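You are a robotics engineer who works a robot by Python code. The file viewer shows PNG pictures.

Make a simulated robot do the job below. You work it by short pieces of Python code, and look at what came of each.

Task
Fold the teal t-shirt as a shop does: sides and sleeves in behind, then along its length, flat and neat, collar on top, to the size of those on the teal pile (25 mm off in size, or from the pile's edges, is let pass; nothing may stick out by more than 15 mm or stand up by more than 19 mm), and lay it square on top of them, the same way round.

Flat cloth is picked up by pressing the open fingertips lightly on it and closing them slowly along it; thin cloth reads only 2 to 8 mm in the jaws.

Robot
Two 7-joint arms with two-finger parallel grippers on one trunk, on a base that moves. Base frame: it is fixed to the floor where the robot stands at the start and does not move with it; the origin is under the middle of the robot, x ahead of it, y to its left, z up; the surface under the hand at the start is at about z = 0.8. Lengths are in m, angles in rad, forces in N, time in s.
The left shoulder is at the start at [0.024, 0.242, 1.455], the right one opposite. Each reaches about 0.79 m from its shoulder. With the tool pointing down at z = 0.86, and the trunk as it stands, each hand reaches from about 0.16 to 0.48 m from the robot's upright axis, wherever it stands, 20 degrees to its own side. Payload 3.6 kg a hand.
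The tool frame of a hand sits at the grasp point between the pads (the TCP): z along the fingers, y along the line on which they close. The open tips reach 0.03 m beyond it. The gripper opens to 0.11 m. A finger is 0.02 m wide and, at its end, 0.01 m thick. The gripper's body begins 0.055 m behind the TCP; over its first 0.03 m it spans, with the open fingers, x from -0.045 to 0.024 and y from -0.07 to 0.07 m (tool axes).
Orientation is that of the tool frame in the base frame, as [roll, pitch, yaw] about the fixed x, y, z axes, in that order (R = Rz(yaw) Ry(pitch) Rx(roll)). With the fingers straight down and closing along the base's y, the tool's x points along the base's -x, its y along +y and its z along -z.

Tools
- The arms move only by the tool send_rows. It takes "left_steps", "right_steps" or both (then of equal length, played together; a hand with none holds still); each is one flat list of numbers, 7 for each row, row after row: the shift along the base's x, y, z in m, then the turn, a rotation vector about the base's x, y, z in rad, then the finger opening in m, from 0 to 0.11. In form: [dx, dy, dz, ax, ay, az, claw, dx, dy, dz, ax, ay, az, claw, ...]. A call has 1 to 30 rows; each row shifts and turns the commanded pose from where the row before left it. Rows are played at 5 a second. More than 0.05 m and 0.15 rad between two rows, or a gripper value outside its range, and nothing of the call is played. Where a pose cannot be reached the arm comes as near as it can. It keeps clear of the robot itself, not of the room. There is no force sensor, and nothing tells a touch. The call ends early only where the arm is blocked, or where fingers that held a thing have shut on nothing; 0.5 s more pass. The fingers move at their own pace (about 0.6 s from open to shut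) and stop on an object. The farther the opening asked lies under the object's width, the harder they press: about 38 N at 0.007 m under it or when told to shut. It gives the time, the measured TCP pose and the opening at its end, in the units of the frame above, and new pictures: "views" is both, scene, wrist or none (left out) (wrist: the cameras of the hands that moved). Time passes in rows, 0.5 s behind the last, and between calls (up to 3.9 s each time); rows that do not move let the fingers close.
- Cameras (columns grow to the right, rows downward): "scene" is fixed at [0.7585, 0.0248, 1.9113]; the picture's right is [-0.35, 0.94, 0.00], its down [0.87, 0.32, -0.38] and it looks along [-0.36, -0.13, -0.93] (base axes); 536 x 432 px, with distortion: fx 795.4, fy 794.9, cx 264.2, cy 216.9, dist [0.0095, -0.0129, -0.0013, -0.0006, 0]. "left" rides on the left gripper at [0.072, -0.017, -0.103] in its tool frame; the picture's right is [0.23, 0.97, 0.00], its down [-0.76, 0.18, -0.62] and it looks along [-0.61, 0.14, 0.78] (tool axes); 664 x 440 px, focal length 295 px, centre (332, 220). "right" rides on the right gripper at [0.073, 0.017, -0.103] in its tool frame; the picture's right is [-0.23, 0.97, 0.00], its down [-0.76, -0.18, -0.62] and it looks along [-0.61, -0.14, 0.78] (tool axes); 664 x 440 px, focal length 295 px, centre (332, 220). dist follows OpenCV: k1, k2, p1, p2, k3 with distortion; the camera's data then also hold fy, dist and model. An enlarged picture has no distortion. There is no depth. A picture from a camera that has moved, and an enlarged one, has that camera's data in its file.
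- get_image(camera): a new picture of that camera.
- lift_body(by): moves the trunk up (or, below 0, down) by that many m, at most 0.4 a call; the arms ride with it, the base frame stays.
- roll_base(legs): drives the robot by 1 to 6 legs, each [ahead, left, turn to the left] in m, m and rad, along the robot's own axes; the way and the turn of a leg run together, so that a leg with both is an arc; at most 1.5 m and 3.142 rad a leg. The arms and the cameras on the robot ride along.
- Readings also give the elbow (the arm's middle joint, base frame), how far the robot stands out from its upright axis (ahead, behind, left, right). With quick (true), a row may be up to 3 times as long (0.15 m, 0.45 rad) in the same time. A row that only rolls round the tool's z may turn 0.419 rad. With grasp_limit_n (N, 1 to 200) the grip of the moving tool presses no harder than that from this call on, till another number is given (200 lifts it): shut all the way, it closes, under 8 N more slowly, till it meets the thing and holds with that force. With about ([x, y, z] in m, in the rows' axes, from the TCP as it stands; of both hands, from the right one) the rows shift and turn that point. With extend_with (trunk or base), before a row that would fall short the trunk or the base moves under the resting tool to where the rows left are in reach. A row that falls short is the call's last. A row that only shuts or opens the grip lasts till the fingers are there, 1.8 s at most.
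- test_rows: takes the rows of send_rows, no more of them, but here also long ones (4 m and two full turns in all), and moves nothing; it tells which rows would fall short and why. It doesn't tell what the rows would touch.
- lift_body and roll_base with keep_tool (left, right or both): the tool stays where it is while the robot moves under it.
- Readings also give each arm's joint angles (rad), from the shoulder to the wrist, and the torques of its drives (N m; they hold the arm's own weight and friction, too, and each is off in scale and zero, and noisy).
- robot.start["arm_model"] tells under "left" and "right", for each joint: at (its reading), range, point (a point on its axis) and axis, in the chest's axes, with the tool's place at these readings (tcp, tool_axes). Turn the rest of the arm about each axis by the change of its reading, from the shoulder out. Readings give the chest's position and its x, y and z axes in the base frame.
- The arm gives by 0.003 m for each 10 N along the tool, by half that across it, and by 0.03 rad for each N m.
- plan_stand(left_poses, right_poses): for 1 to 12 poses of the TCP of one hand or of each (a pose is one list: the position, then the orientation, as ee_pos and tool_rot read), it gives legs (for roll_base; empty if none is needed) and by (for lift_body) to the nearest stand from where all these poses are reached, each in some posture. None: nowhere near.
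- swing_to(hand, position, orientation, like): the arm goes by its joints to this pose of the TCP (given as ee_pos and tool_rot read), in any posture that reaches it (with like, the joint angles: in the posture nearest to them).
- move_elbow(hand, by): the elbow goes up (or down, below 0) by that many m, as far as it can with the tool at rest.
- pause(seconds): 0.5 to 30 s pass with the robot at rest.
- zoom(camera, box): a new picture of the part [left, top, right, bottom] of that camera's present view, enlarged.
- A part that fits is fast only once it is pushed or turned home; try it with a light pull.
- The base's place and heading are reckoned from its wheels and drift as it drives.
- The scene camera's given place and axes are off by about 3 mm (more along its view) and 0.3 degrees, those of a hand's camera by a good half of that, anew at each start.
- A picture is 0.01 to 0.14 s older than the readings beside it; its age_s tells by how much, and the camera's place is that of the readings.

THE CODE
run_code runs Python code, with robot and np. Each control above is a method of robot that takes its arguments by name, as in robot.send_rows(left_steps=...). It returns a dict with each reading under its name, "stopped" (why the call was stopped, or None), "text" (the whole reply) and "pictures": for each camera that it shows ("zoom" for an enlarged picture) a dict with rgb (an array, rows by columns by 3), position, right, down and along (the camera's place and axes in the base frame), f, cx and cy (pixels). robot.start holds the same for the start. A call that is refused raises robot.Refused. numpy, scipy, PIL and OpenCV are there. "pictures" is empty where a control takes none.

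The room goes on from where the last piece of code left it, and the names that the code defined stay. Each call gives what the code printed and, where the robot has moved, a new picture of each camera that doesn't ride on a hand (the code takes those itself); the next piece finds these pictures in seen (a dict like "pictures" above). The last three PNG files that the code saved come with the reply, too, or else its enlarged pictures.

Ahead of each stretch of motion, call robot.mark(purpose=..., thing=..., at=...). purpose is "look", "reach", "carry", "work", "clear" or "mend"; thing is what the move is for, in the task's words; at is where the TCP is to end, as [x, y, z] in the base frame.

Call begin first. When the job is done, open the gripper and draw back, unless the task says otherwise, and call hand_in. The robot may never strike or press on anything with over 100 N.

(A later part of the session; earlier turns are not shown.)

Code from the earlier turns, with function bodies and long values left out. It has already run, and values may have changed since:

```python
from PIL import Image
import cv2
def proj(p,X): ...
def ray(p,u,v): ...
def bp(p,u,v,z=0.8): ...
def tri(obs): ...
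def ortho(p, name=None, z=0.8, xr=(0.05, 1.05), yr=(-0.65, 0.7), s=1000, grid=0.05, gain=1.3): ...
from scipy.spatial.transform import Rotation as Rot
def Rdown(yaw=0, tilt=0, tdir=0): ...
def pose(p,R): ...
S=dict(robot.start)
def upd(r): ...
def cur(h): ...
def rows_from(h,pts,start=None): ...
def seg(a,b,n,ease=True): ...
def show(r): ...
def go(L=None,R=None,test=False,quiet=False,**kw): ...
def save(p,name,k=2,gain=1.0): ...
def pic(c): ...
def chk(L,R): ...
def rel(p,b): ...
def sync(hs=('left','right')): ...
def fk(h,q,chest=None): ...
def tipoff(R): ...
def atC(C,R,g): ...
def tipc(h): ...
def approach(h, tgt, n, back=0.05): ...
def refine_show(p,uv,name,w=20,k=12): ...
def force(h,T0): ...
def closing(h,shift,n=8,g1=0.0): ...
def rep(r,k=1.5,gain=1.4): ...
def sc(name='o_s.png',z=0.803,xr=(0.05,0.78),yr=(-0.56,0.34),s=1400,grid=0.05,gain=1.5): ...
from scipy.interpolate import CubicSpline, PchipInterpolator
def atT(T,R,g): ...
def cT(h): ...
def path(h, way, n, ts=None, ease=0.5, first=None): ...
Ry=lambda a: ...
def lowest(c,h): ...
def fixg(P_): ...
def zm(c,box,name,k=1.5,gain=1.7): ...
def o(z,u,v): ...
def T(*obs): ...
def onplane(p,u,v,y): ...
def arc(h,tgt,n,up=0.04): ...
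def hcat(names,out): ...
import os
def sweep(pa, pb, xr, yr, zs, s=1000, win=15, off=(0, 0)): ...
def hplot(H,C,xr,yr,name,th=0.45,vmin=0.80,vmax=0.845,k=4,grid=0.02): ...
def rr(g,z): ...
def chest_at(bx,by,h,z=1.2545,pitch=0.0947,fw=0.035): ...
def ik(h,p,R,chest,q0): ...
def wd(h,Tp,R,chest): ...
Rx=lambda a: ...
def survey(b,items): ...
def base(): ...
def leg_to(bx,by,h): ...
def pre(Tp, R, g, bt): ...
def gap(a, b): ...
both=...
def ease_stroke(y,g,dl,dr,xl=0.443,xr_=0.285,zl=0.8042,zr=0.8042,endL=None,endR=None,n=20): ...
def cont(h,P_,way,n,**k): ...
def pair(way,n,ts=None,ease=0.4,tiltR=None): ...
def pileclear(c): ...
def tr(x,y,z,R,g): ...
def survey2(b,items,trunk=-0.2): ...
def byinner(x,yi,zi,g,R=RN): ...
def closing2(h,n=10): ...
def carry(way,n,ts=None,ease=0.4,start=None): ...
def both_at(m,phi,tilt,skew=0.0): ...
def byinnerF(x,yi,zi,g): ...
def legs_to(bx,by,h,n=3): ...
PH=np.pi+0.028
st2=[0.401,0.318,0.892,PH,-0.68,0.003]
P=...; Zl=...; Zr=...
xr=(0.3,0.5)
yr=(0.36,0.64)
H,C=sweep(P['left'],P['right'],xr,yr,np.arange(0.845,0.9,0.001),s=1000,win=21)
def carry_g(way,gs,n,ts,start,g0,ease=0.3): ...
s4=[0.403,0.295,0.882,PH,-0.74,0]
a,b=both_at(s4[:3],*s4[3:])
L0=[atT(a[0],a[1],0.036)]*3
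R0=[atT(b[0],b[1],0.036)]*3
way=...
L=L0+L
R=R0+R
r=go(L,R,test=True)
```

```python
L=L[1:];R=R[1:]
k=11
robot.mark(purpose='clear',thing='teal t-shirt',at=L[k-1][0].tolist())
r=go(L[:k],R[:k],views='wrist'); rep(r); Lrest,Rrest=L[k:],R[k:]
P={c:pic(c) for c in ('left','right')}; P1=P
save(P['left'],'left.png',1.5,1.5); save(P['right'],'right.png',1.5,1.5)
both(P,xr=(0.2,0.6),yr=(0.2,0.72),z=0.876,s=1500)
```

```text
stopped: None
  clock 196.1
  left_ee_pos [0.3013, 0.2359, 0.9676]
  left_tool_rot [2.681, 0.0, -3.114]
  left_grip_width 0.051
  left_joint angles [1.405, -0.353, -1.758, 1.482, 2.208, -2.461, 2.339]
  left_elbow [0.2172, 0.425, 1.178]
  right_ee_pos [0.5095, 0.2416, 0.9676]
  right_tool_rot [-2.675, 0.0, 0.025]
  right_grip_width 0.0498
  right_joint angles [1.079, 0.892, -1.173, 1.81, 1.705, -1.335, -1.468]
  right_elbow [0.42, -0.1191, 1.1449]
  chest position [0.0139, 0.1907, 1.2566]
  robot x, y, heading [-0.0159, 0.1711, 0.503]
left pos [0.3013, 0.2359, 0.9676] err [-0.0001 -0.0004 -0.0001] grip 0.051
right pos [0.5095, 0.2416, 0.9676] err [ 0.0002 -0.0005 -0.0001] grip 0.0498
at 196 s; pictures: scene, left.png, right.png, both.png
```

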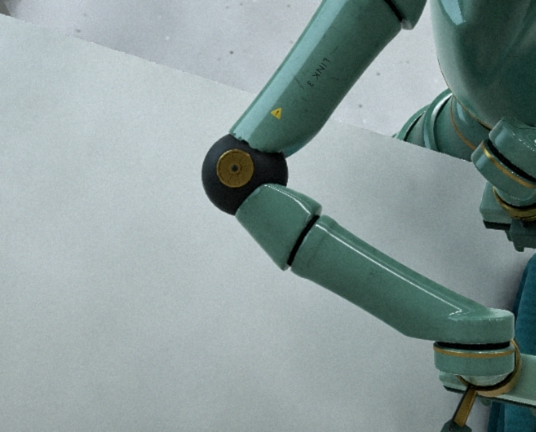

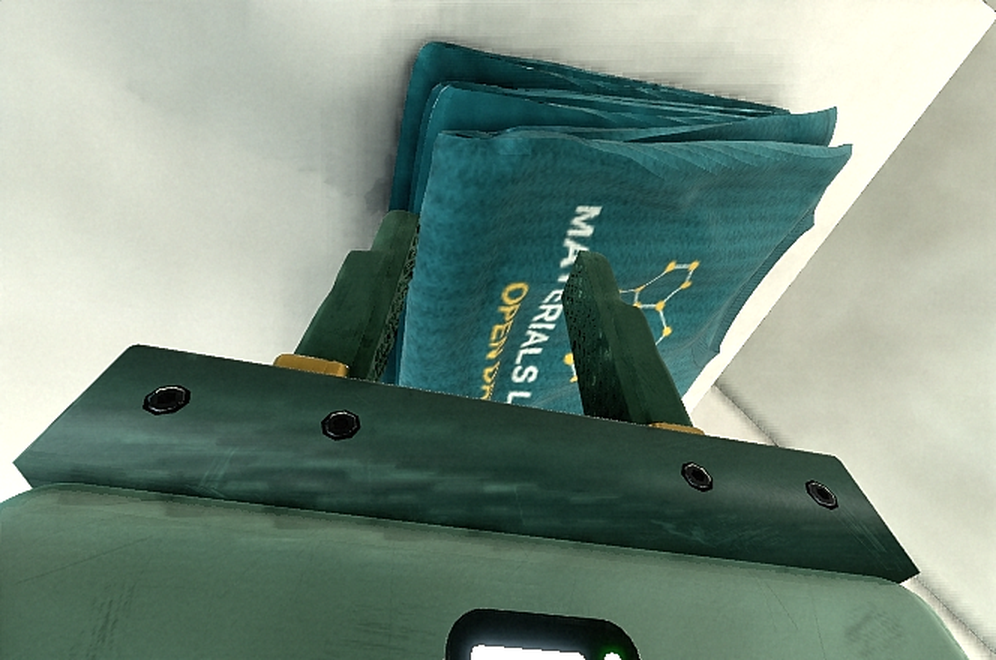

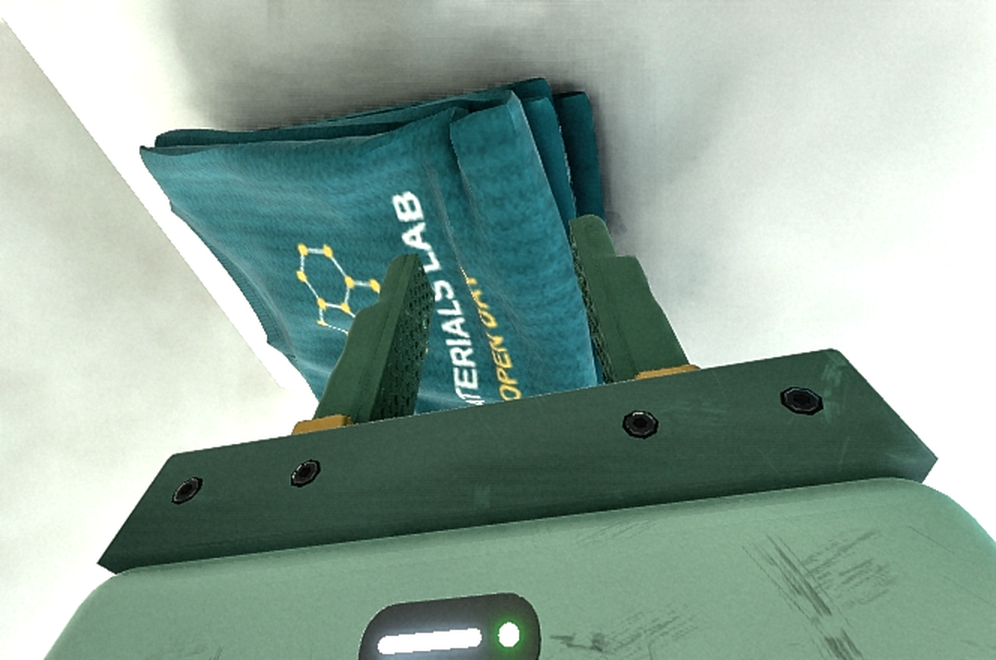

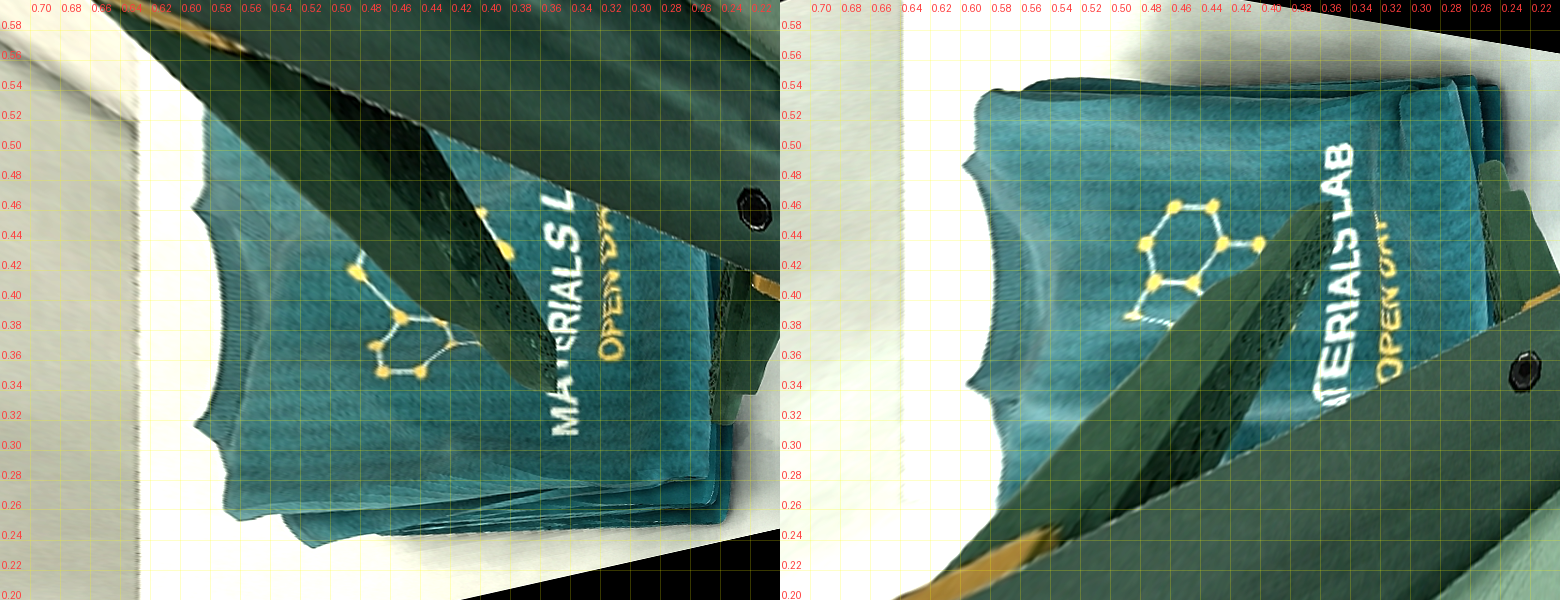

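```python
Z1l=zm('left',[250,20,580,280],'zl.png',1.8,1.8); Z1r=zm('right',[80,35,420,285],'zr.png',1.8,1.8)
robot.mark(purpose='clear',thing='teal t-shirt',at=Lrest[-1][0].tolist())
# fingers close on the way so that they hide little
for i,(a,b) in enumerate(zip(Lrest,Rrest)):
    g=max(0.0,0.05*(1-(i+1)/6)); a[2]=b[2]=g
r=go(fixg(Lrest),fixg(Rrest),views='wrist'); rep(r)
P={c:pic(c) for c in ('left','right')}; P2=P
save(P['left'],'left.png',1.5,1.5); save(P['right'],'right.png',1.5,1.5)
both(P,xr=(0.2,0.6),yr=(0.2,0.68),z=0.875,s=1700)
```

```text
stopped: None
  clock 198.8
  left_ee_pos [0.2938, 0.4175, 1.1197]
  left_tool_rot [-3.136, 0.002, -3.11]
  left_grip_width 0.0
  left_joint angles [1.559, 0.407, -1.272, 1.962, 2.442, -2.33, 1.93]
  left_elbow [0.127, 0.6409, 1.232]
  right_ee_pos [0.5022, 0.4236, 1.1197]
  right_tool_rot [3.136, 0.004, 0.026]
  right_grip_width 0.0
  right_joint angles [1.707, 0.054, -1.431, 0.918, 2.251, -2.122, -1.07]
  right_elbow [0.4159, 0.1498, 1.272]
  chest position [0.0139, 0.1916, 1.2562]
  robot x, y, heading [-0.016, 0.1711, 0.503]
left pos [0.2938, 0.4175, 1.1197] err [-0.0002  0.0004 -0.0003] grip 0.0
right pos [0.5022, 0.4236, 1.1197] err [ 0.0002  0.0007 -0.0003] grip 0.0
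at 199 s; pictures: scene, left.png, right.png, both.png
```

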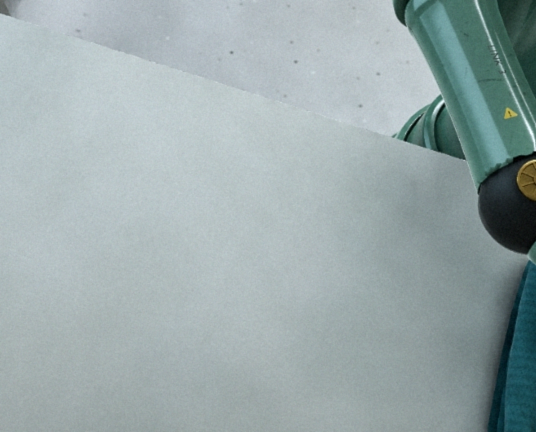

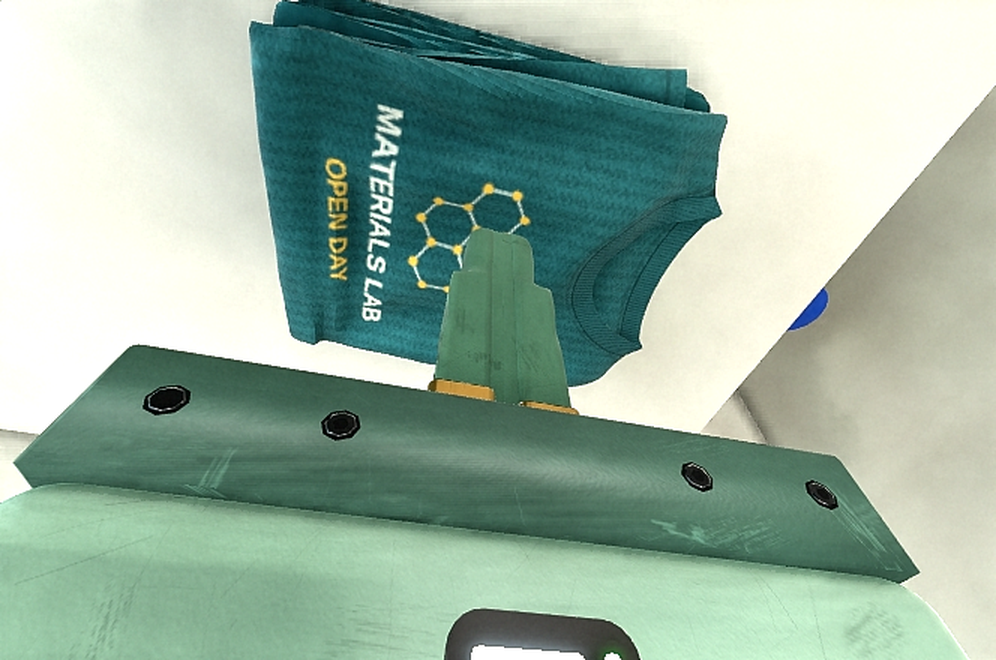

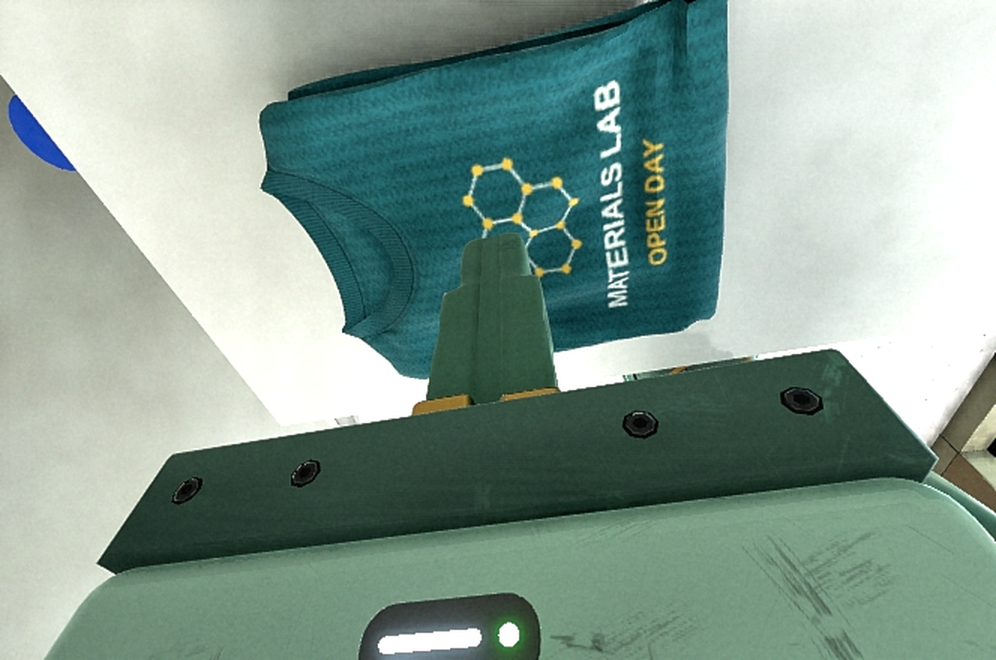

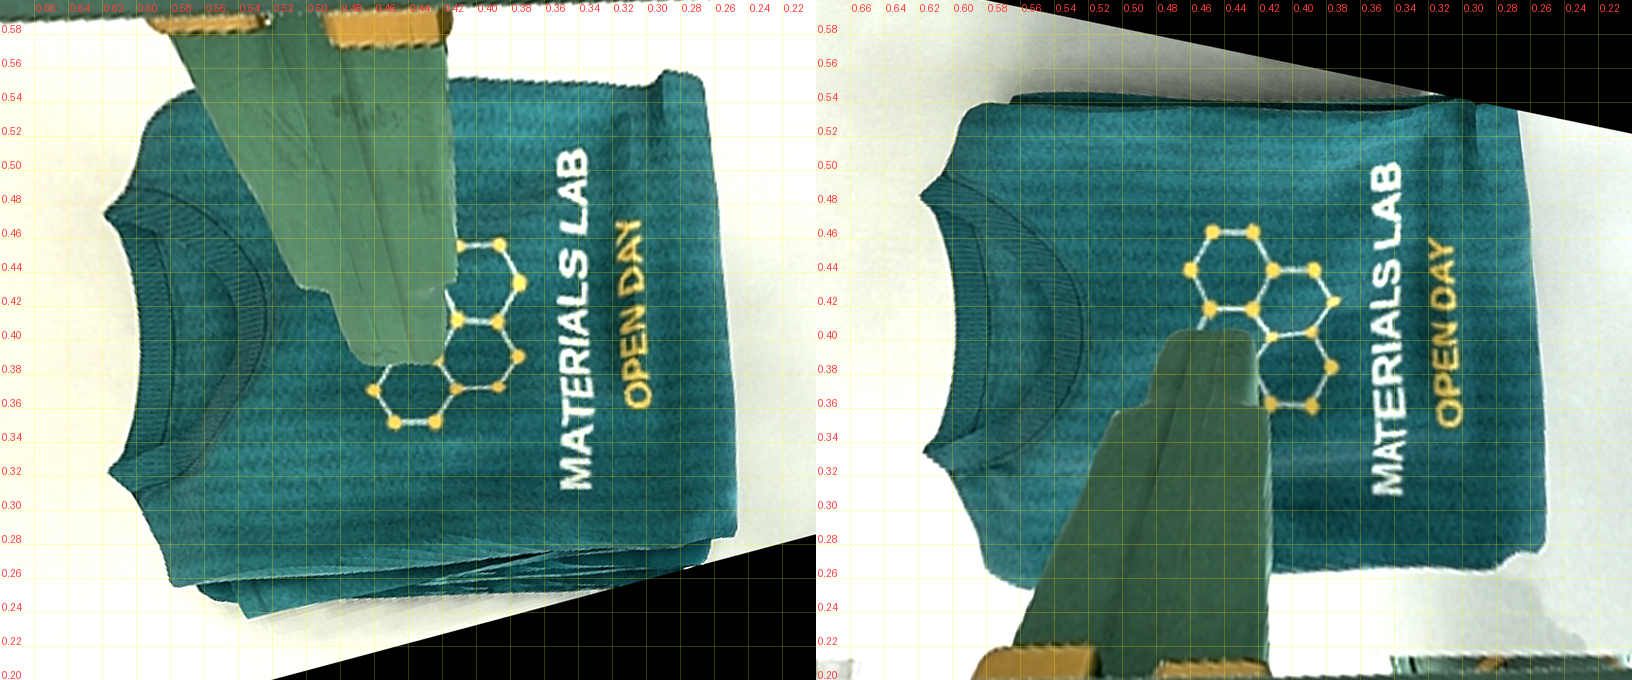

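```python
print(S['clock'],S['left_ee_pos'],S['right_ee_pos'])
def tiles(cam,boxes):
    return [robot.zoom(camera=cam,box=b)['pictures']['zoom'] for b in boxes]
def mosaic(ts,z,xr,yr,s):
    W=int((yr[1]-yr[0])*s);H=int((xr[1]-xr[0])*s)
    yy,xx=np.meshgrid(yr[1]-(np.arange(W)+.5)/s,xr[1]-(np.arange(H)+.5)/s)
    X=np.stack([xx,yy,np.broadcast_to(z,xx.shape)],-1); acc=np.zeros((H,W,3),'f4'); ws=np.zeros((H,W),'f4')
    for p in ts:
        u,v=proj(p,X); h,w=p['rgb'].shape[:2]
        wt=np.clip(np.minimum(np.minimum(u,w-1-u),np.minimum(v,h-1-v))/30,0,1).astype('f4')
        acc+=cv2.remap(p['rgb'],u.astype('f4'),v.astype('f4'),cv2.INTER_LINEAR)*wt[...,None]; ws+=wt
    return acc/np.maximum(ws,1e-6)[...,None],ws>0
TL2=tiles('left',[[x,y,x+196,y+130] for x in(150,310) for y in(0,75,150)])
TR2=tiles('right',[[x,y,x+196,y+130] for x in(150,310) for y in(0,75,150)])
xr=(0.22,0.58);yr=(0.22,0.66)
A,_=mosaic(TL2,0.875,xr,yr,2200);B,_=mosaic(TR2,0.875,xr,yr,2200)
Image.fromarray(np.clip(A*1.8,0,255).astype('u1')).save('ml.png');Image.fromarray(np.clip(B*1.8,0,255).astype('u1')).save('mr.png')
print(P2['left']['position'],P2['right']['position'])
```

```text
198.8 [0.2938, 0.4175, 1.1197] [0.5022, 0.4236, 1.1197]
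[0.2212 0.3989 1.2239] [0.5759 0.408  1.2225]
at 199 s; pictures: ml.png, mr.png
```

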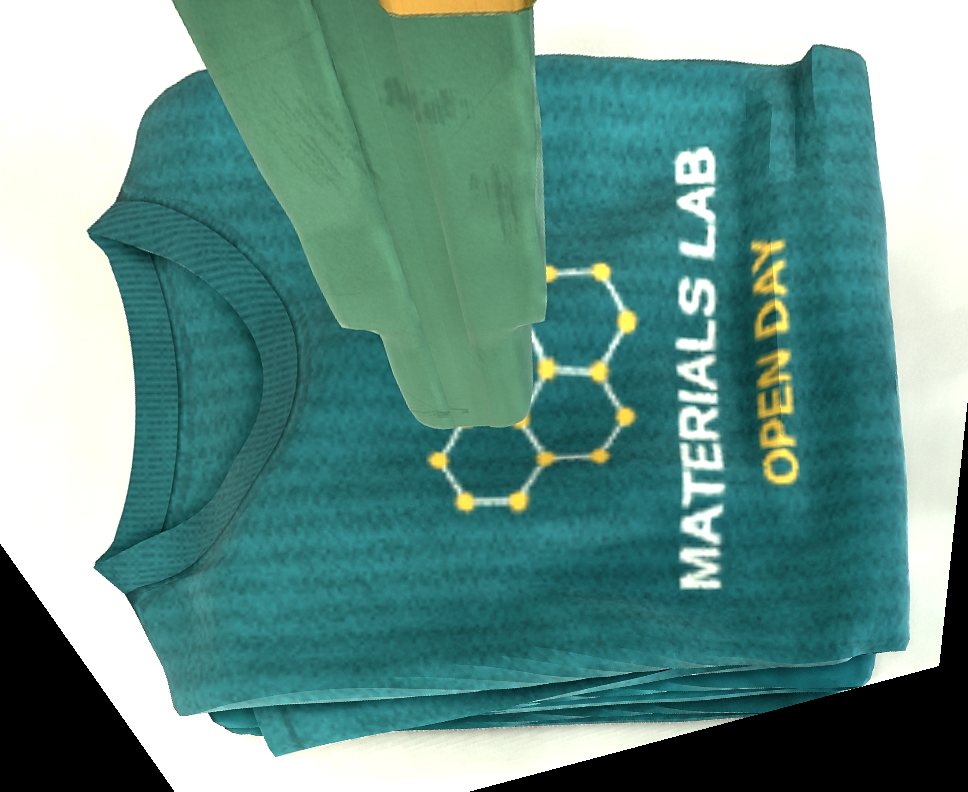

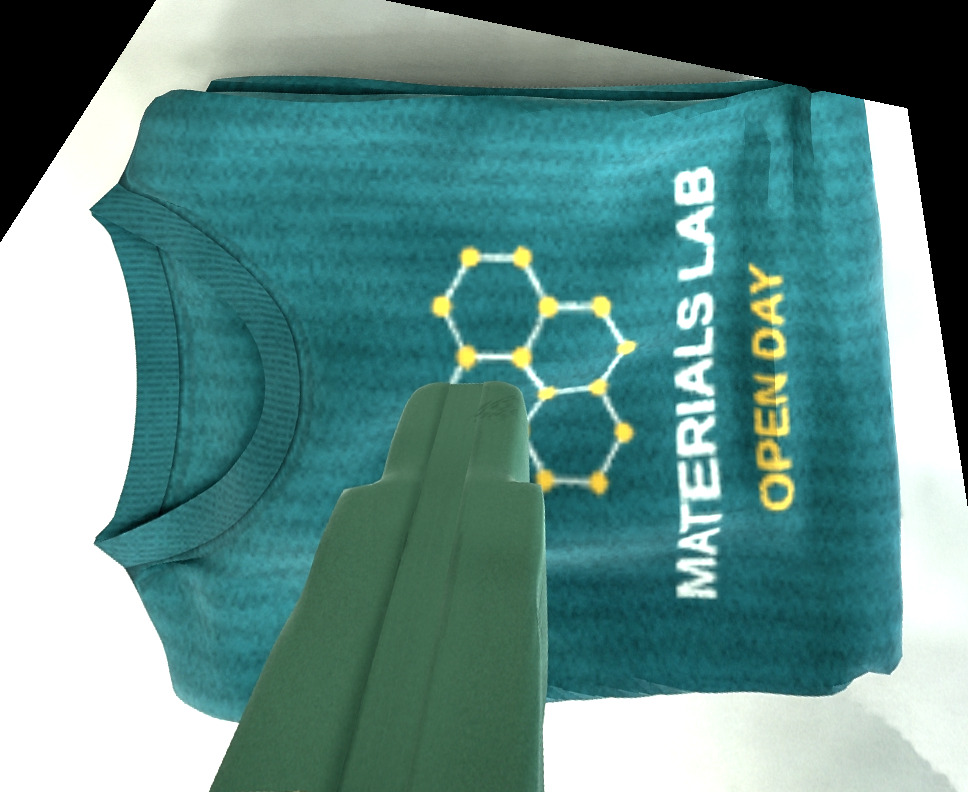

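```python
def sweep2(TA,TB,xr,yr,zs,s=1500,win=0.014,off=(0,0),lo=0.8,hi=3.5):
    def prep(im):
        g=np.log(im[...,1]+im[...,2]+8).astype('f4'); g=cv2.GaussianBlur(g,(0,0),lo); g=g-cv2.GaussianBlur(g,(0,0),hi)
        return g/np.sqrt(cv2.GaussianBlur(g*g,(0,0),5)+1e-5)
    TB=[dict(p,position=p['position']+np.array([off[0],off[1],0])) for p in TB]; o_=[]
    for z in zs:
        a,ma=mosaic(TA,z,xr,yr,s); b,mb=mosaic(TB,z,xr,yr,s)
        teal=lambda im:(im[...,2]>im[...,1]*0.93)|(im[...,0]>im[...,2]*1.3)
        m=(ma&mb).astype('f4'); a=prep(a)*m; b=prep(b)*m
        f=lambda x: cv2.GaussianBlur(x,(0,0),win*s/2.5)
        o_.append(f(a*b)/np.sqrt(f(a*a)*f(b*b)+1e-4))
    o_=np.array(o_); return np.array(zs)[o_.argmax(0)],o_.max(0)
zs=np.arange(0.845,0.905,0.001)
for dy in(-0.002,-0.001,-0.0005,0,0.0005,0.001,0.002):
    H,C=sweep2(TL2,TR2,(0.29,0.53),(0.27,0.40),np.arange(0.865,0.9,0.001),s=1200,off=(0,dy)); print(dy,C.mean().round(3))
```

```text
-0.002 0.609
-0.001 0.629
-0.0005 0.589
0 0.526
0.0005 0.455
0.001 0.394
0.002 0.327
at 199 s; pictures: none, as the robot has not moved
```

```python
xr=(0.23,0.57);yr=(0.23,0.65)
H,C=sweep2(TL2,TR2,xr,yr,np.arange(0.845,0.912,0.001),s=1500,off=(0,-0.0014),win=0.012); H2,C2=H,C
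hplot(H,C,xr,yr,'h.png',th=0.42,vmin=0.855,vmax=0.90,k=2)
```

```text
at 199 s; pictures: h.png
```

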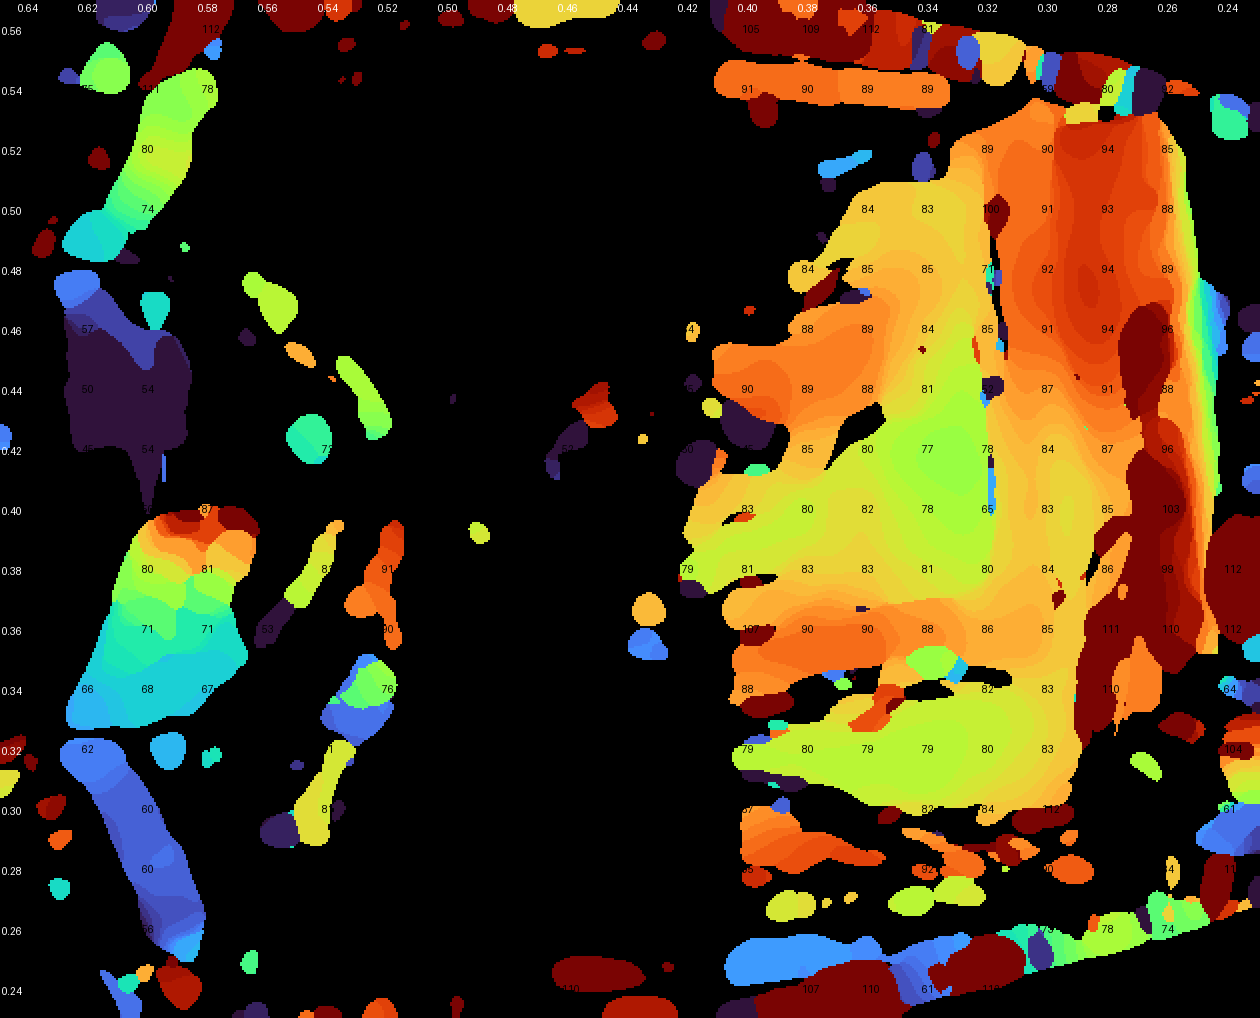

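```python
from scipy.optimize import least_squares
def corr_cam(p,rv,dp=(0,0,0)):
    M=Rot.from_rotvec(rv).as_matrix(); q=dict(p); q['position']=p['position']+np.array(dp)
    for k_ in('right','down','along'): q[k_]=M@p[k_]
    return q
def matches(TA,TB,xr,yr,z=0.875,s=2000,hw_=16,sx=45,sy=10,step=20,th=0.6):
    def prep(im):
        g=np.log(im[...,1]+im[...,2]+8).astype('f4'); g=cv2.GaussianBlur(g,(0,0),1.0); return g-cv2.GaussianBlur(g,(0,0),4)
    a,ma=mosaic(TA,z,xr,yr,s); b,mb=mosaic(TB,z,xr,yr,s); a=prep(a);b=prep(b); out=[]
    for i in range(hw_+sx,a.shape[0]-hw_-sx,step):
        for j in range(hw_+sy,a.shape[1]-hw_-sy,step):
            if not(ma[i-hw_:i+hw_+1,j-hw_:j+hw_+1].all()): continue
            t=a[i-hw_:i+hw_+1,j-hw_:j+hw_+1]; w=b[i-hw_-sx:i+hw_+sx+1,j-hw_-sy:j+hw_+sy+1]
            c=cv2.matchTemplate(w,t,cv2.TM_CCOEFF_NORMED); k_=np.unravel_index(c.argmax(),c.shape); m=c[k_]
            c2=c.copy(); c2[max(0,k_[0]-4):k_[0]+5,max(0,k_[1]-4):k_[1]+5]=-1
            if m>th and c2.max()<m-0.15 and 0<k_[0]<2*sx and 0<k_[1]<2*sy:
                sub=lambda l,c0,r_:0.5*(l-r_)/(l-2*c0+r_)
                di=k_[0]-sx+sub(c[k_[0]-1,k_[1]],m,c[k_[0]+1,k_[1]]); dj=k_[1]-sy+sub(c[k_[0],k_[1]-1],m,c[k_[0],k_[1]+1])
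                out.append([xr[1]-(i+.5)/s,yr[1]-(j+.5)/s,xr[1]-(i+di+.5)/s,yr[1]-(j+dj+.5)/s,m])
    return np.array(out)
M2=matches(TL2,TR2,(0.22,0.58),(0.23,0.65)); print(len(M2))
pl,pr=P2['left']['position'],P2['right']['position']
def rays(M,z=0.875):
    A=np.c_[M[:,:2],np.full(len(M),z)]-pl; B=np.c_[M[:,2:4],np.full(len(M),z)]-pr
    return A/np.linalg.norm(A,axis=1)[:,None],B/np.linalg.norm(B,axis=1)[:,None]
A,B=rays(M2)
def res(x):
    a=Rot.from_rotvec(x[:3]).apply(A); b=Rot.from_rotvec(x[3:6]).apply(B); n=np.cross(a,b); n/=np.linalg.norm(n,axis=1)[:,None]
    return np.r_[(n@(pr+x[6:9]-pl))/0.0002,x[:6]/0.006,x[6:9]/0.004]
sol=least_squares(res,np.zeros(9),loss='soft_l1'); x=sol.x; print(x.round(4),np.median(abs(res(x)[:-9]))*0.2,'mm')
cal2=x
TL2c=[corr_cam(p,x[:3]) for p in TL2]; TR2c=[corr_cam(p,x[3:6],x[6:9]) for p in TR2]
H,C=sweep2(TL2c,TR2c,xr,yr,np.arange(0.845,0.905,0.001),s=1500,win=0.012); H2,C2=H,C
hplot(H,C,xr,yr,'h.png',th=0.4,vmin=0.855,vmax=0.90,k=2)
```

```text
278
[ 0.0018 -0.0014 -0.0024 -0.0018  0.0014  0.0026 -0.3382 -0.0087  0.0015] 0.006895346338839888 mm
at 199 s; pictures: h.png
```

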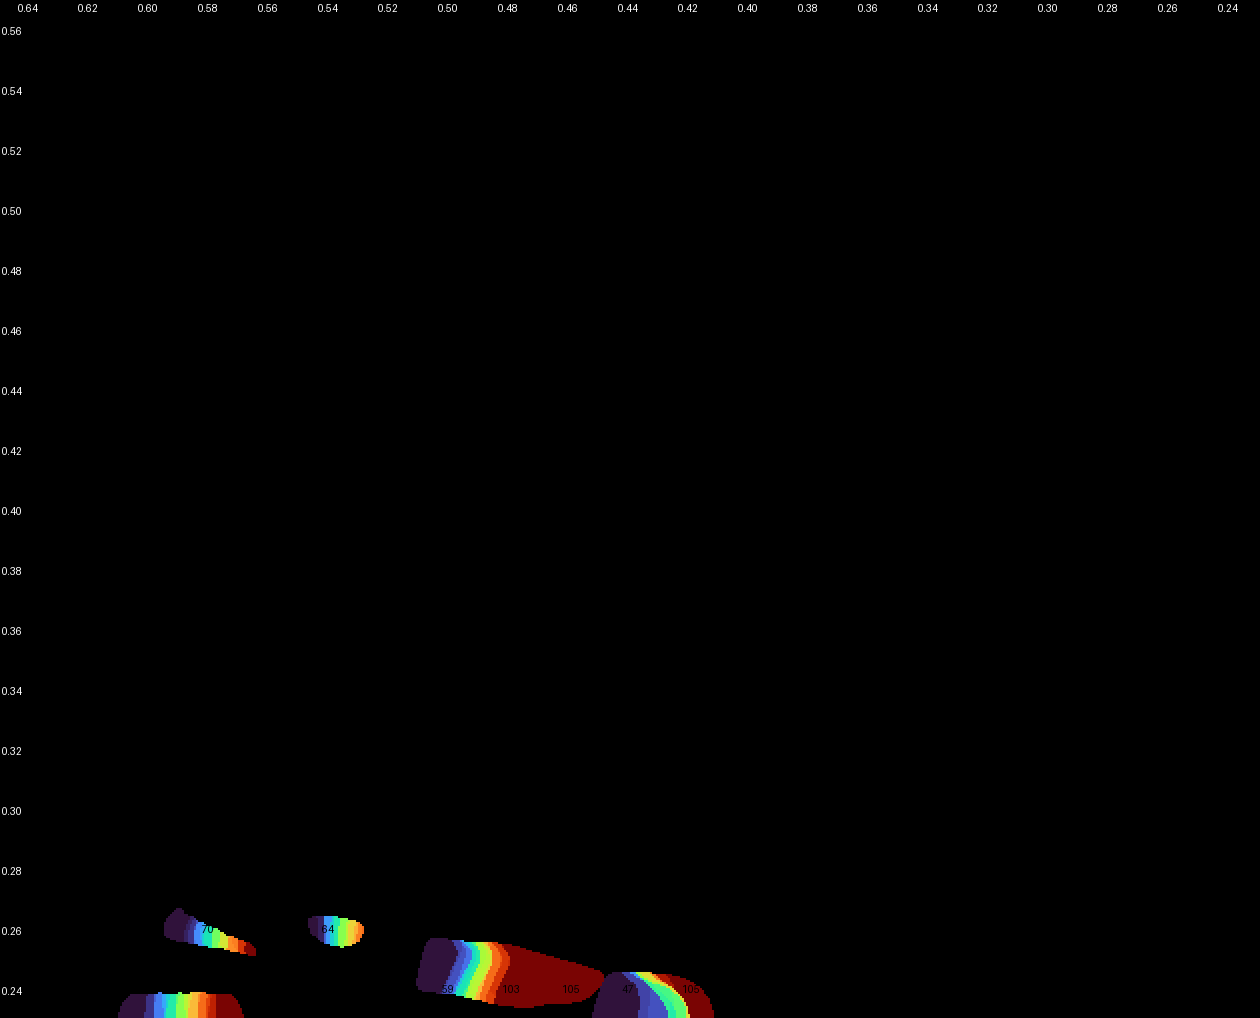

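```python
def calib(TA,TB,xr=(0.22,0.58),yr=(0.23,0.65),z=0.875):
    M=matches(TA,TB,xr,yr,z=z); pl,pr=TA[0]['position'],TB[0]['position']
    A=np.c_[M[:,:2],np.full(len(M),z)]-pl; B=np.c_[M[:,2:4],np.full(len(M),z)]-pr
    A/=np.linalg.norm(A,axis=1)[:,None];B/=np.linalg.norm(B,axis=1)[:,None]
    def res(x):
        a=Rot.from_rotvec([x[0],0,x[1]]).apply(A); b=Rot.from_rotvec([x[2],0,x[3]]).apply(B); n=np.cross(a,b); n/=np.linalg.norm(n,axis=1)[:,None]
        return np.r_[(n@(pr+np.array([0,x[4],x[5]])-pl))/0.0003,x[:4]/0.002,x[4:]/0.001]
    x=least_squares(res,np.zeros(6),loss='soft_l1').x; print(len(M),x.round(4),(np.median(abs(res(x)[:-6]))*0.3).round(3),'mm')
    return [corr_cam(p,[x[0],0,x[1]]) for p in TA],[corr_cam(p,[x[2],0,x[3]],[0,x[4],x[5]]) for p in TB],x
TL2c,TR2c,cal2=calib(TL2,TR2)
H,C=sweep2(TL2c,TR2c,xr,yr,np.arange(0.845,0.905,0.001),s=1500,win=0.012); H2,C2=H,C
hplot(H,C,xr,yr,'h.png',th=0.4,vmin=0.855,vmax=0.90,k=2)
```

```text
278 [ 0.0035 -0.006  -0.0037  0.0009  0.0011  0.0039] 0.079 mm
at 199 s; pictures: h.png
```

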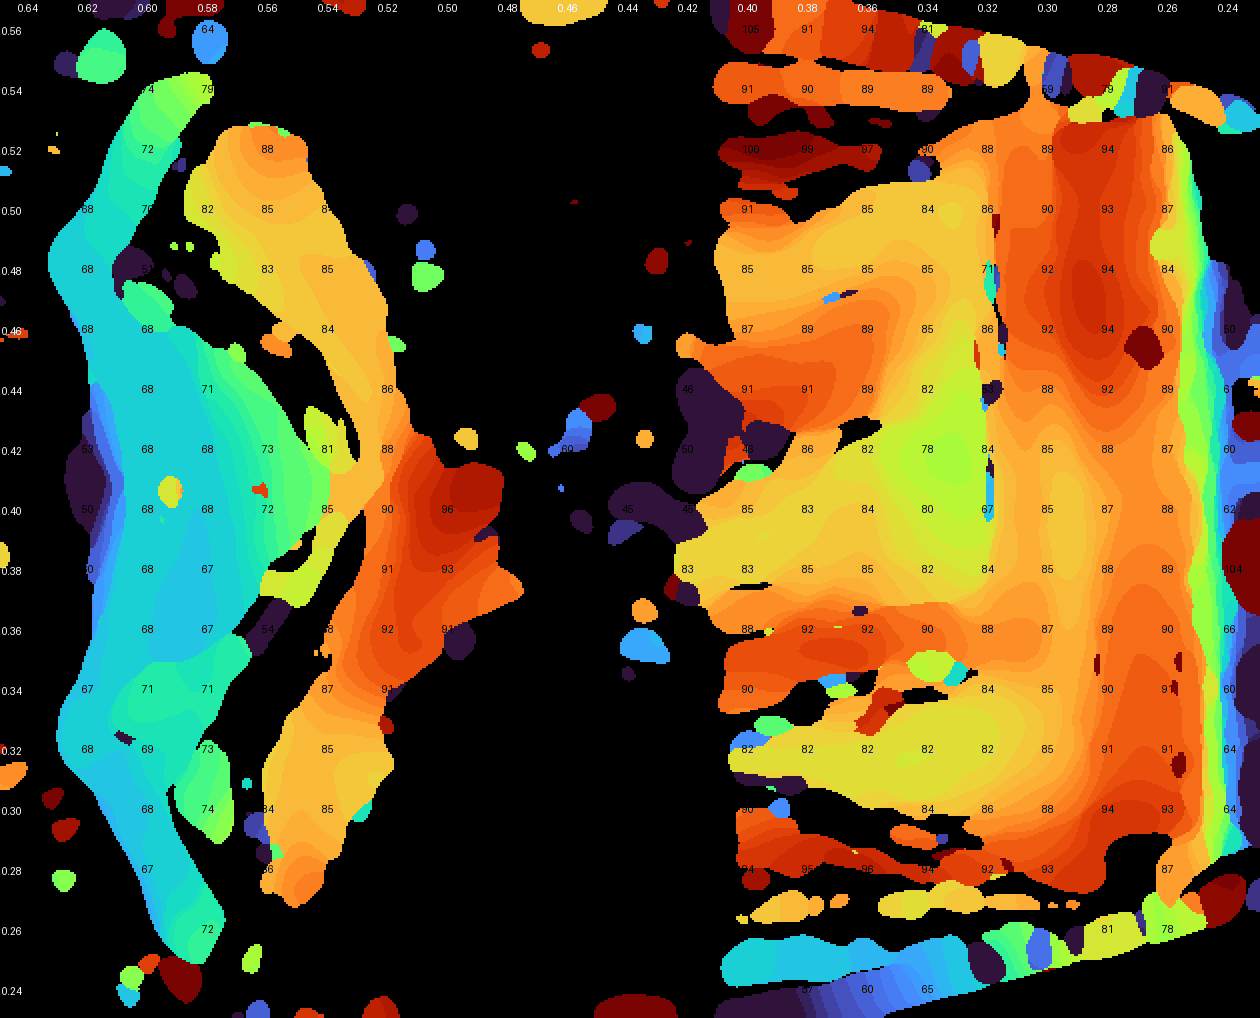

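```python
Za=zm('left',[340,10,505,119],'za.png',1.8,2.0); Zb=zm('right',[160,10,325,119],'zb.png',1.8,2.0)
Zc=zm('left',[160,0,340,119],'zc.png',1.8,2.0)
```

```text
at 199 s; pictures: za.png, zb.png, zc.png
```

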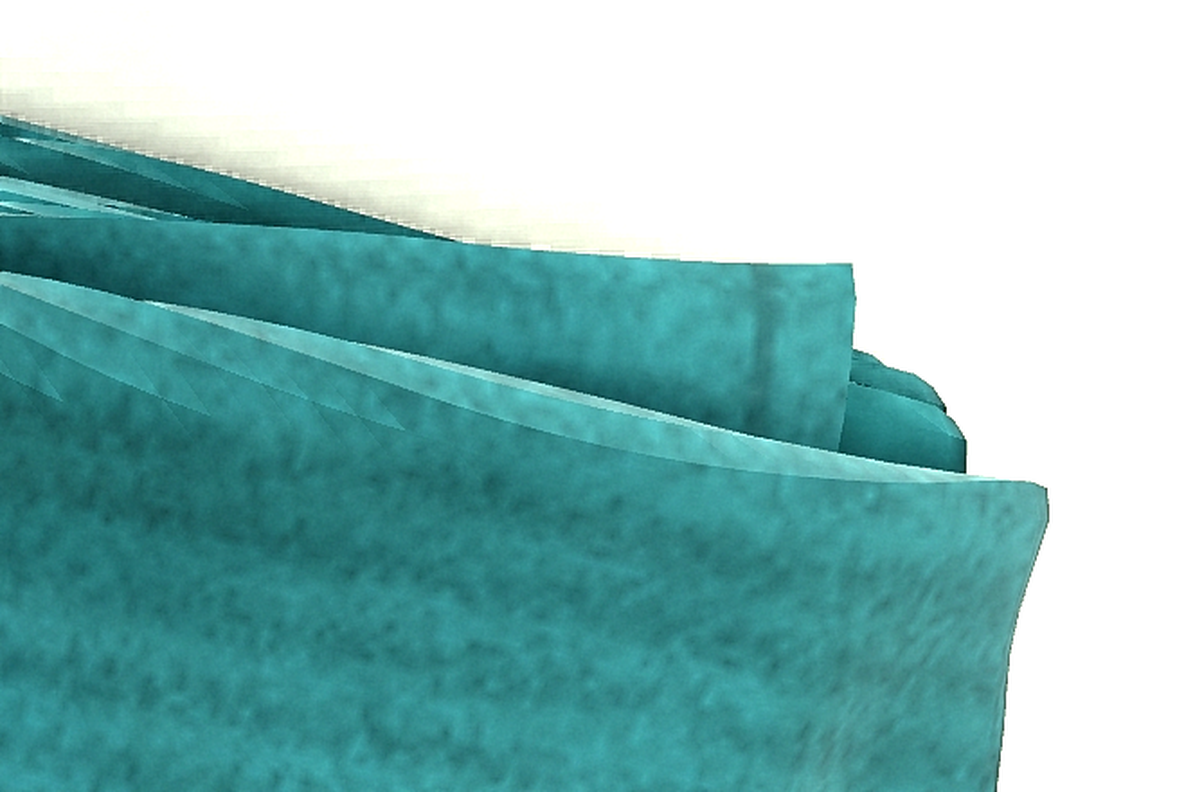

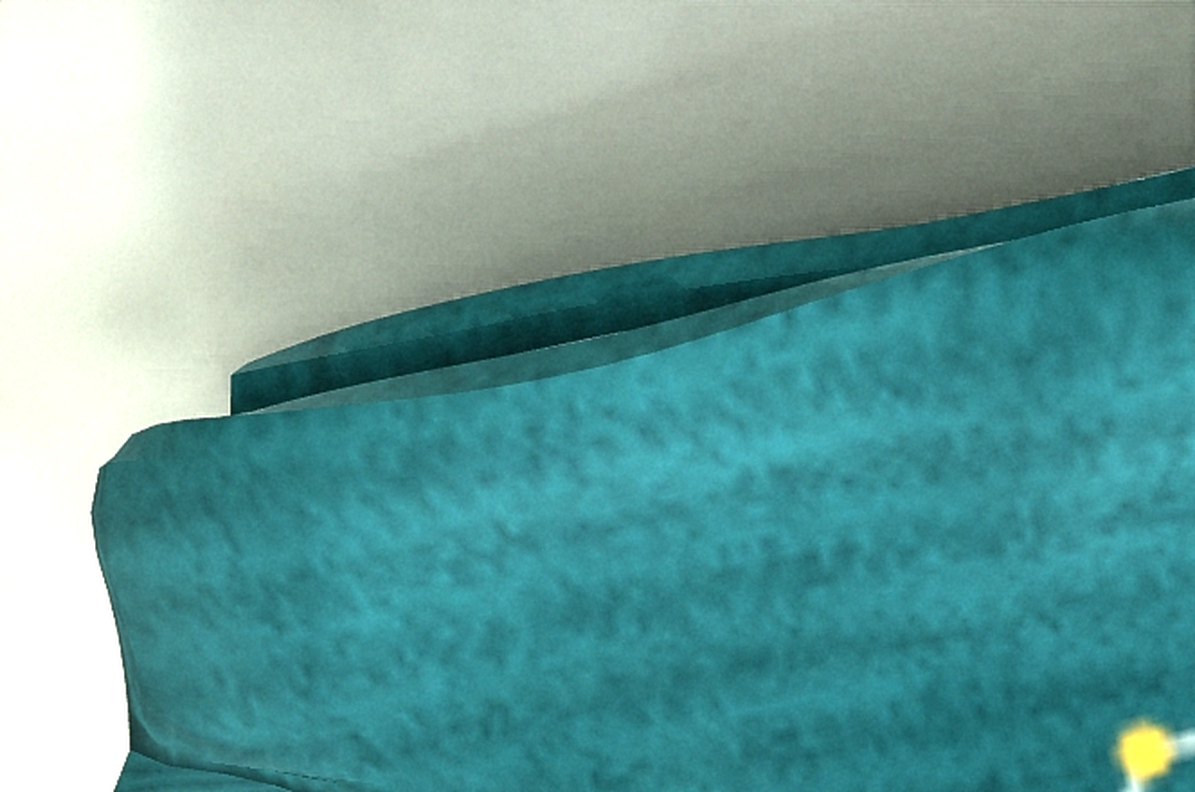

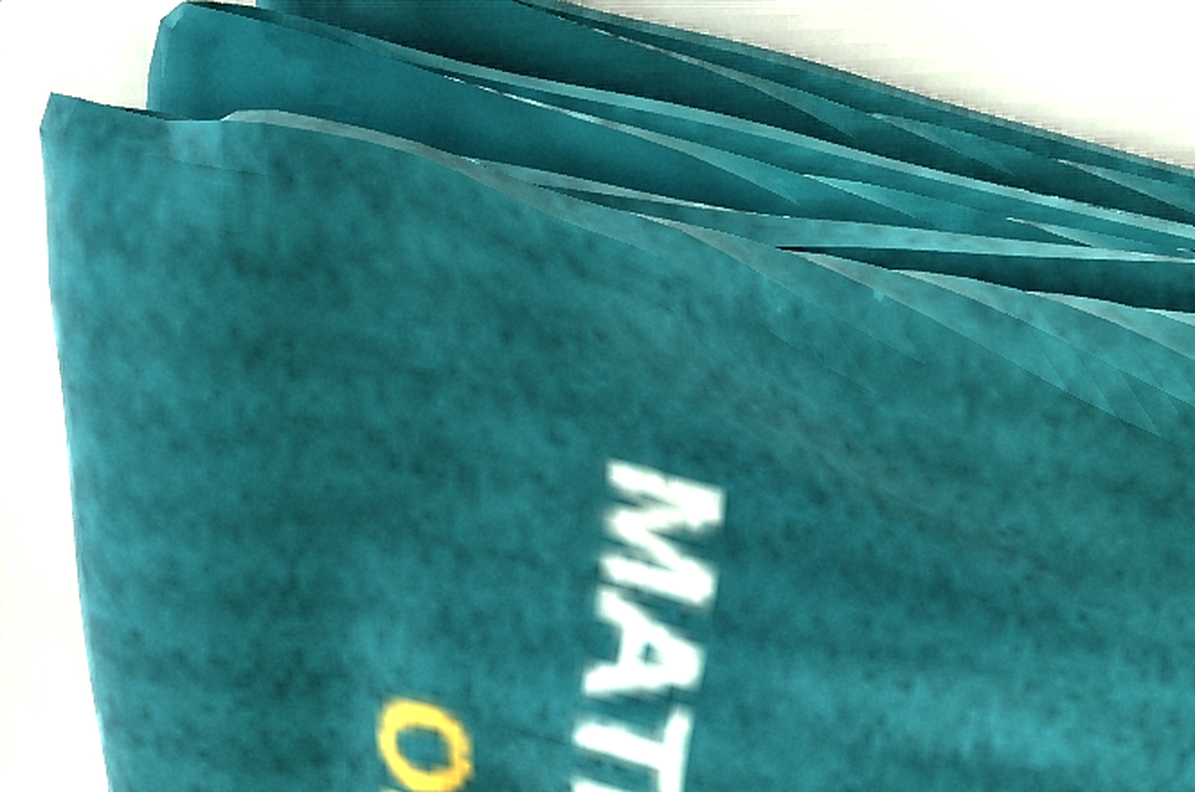

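```python
save(Z1l,'z1l.png',1.8,1.8); save(Z1r,'z1r.png',1.8,1.8)
xr=(0.22,0.40);yr=(0.23,0.65)
best=[]
for dx in(-0.002,-0.001,0,0.001,0.002):
    H,C=sweep2(TL2,[Z1l],(0.27,0.36),(0.27,0.56),np.arange(0.865,0.905,0.0015),s=1000,off=(dx,0),lo=1.0,win=0.016); best.append((C.mean(),dx))
print(best); dxl=max(best)[1]
best=[]
for dx in(-0.002,-0.001,0,0.001,0.002):
    H,C=sweep2(TR2,[Z1r],(0.45,0.53),(0.27,0.56),np.arange(0.865,0.905,0.0015),s=1000,off=(dx,0),lo=1.0,win=0.016); best.append((C.mean(),dx))
print(best); dxr=max(best)[1]
zs=np.arange(0.855,0.91,0.001)
Hn,Cn=sweep2(TL2,[Z1l],(0.22,0.40),yr,zs,s=1000,off=(dxl,0),lo=1.0,win=0.016)
Hf,Cf=sweep2(TR2,[Z1r],(0.40,0.58),yr,zs,s=1000,off=(dxr,0),lo=1.0,win=0.016)
print(Hn.shape,Hf.shape)
hplot(np.vstack([Hf,Hn]),np.vstack([Cf,Cn]),(0.22,0.58),yr,'h.png',th=0.45,vmin=0.855,vmax=0.90,k=3)
```

```text
[(np.float32(0.45997515), -0.002), (np.float32(0.48211947), -0.001), (np.float32(0.5114192), 0), (np.float32(0.5819155), 0.001), (np.float32(0.6858916), 0.002)]
[(np.float32(0.626064), -0.002), (np.float32(0.69242084), -0.001), (np.float32(0.6364532), 0), (np.float32(0.5394311), 0.001), (np.float32(0.48405153), 0.002)]
(180, 420) (179, 420)
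at 199 s; pictures: z1l.png, z1r.png, h.png
```

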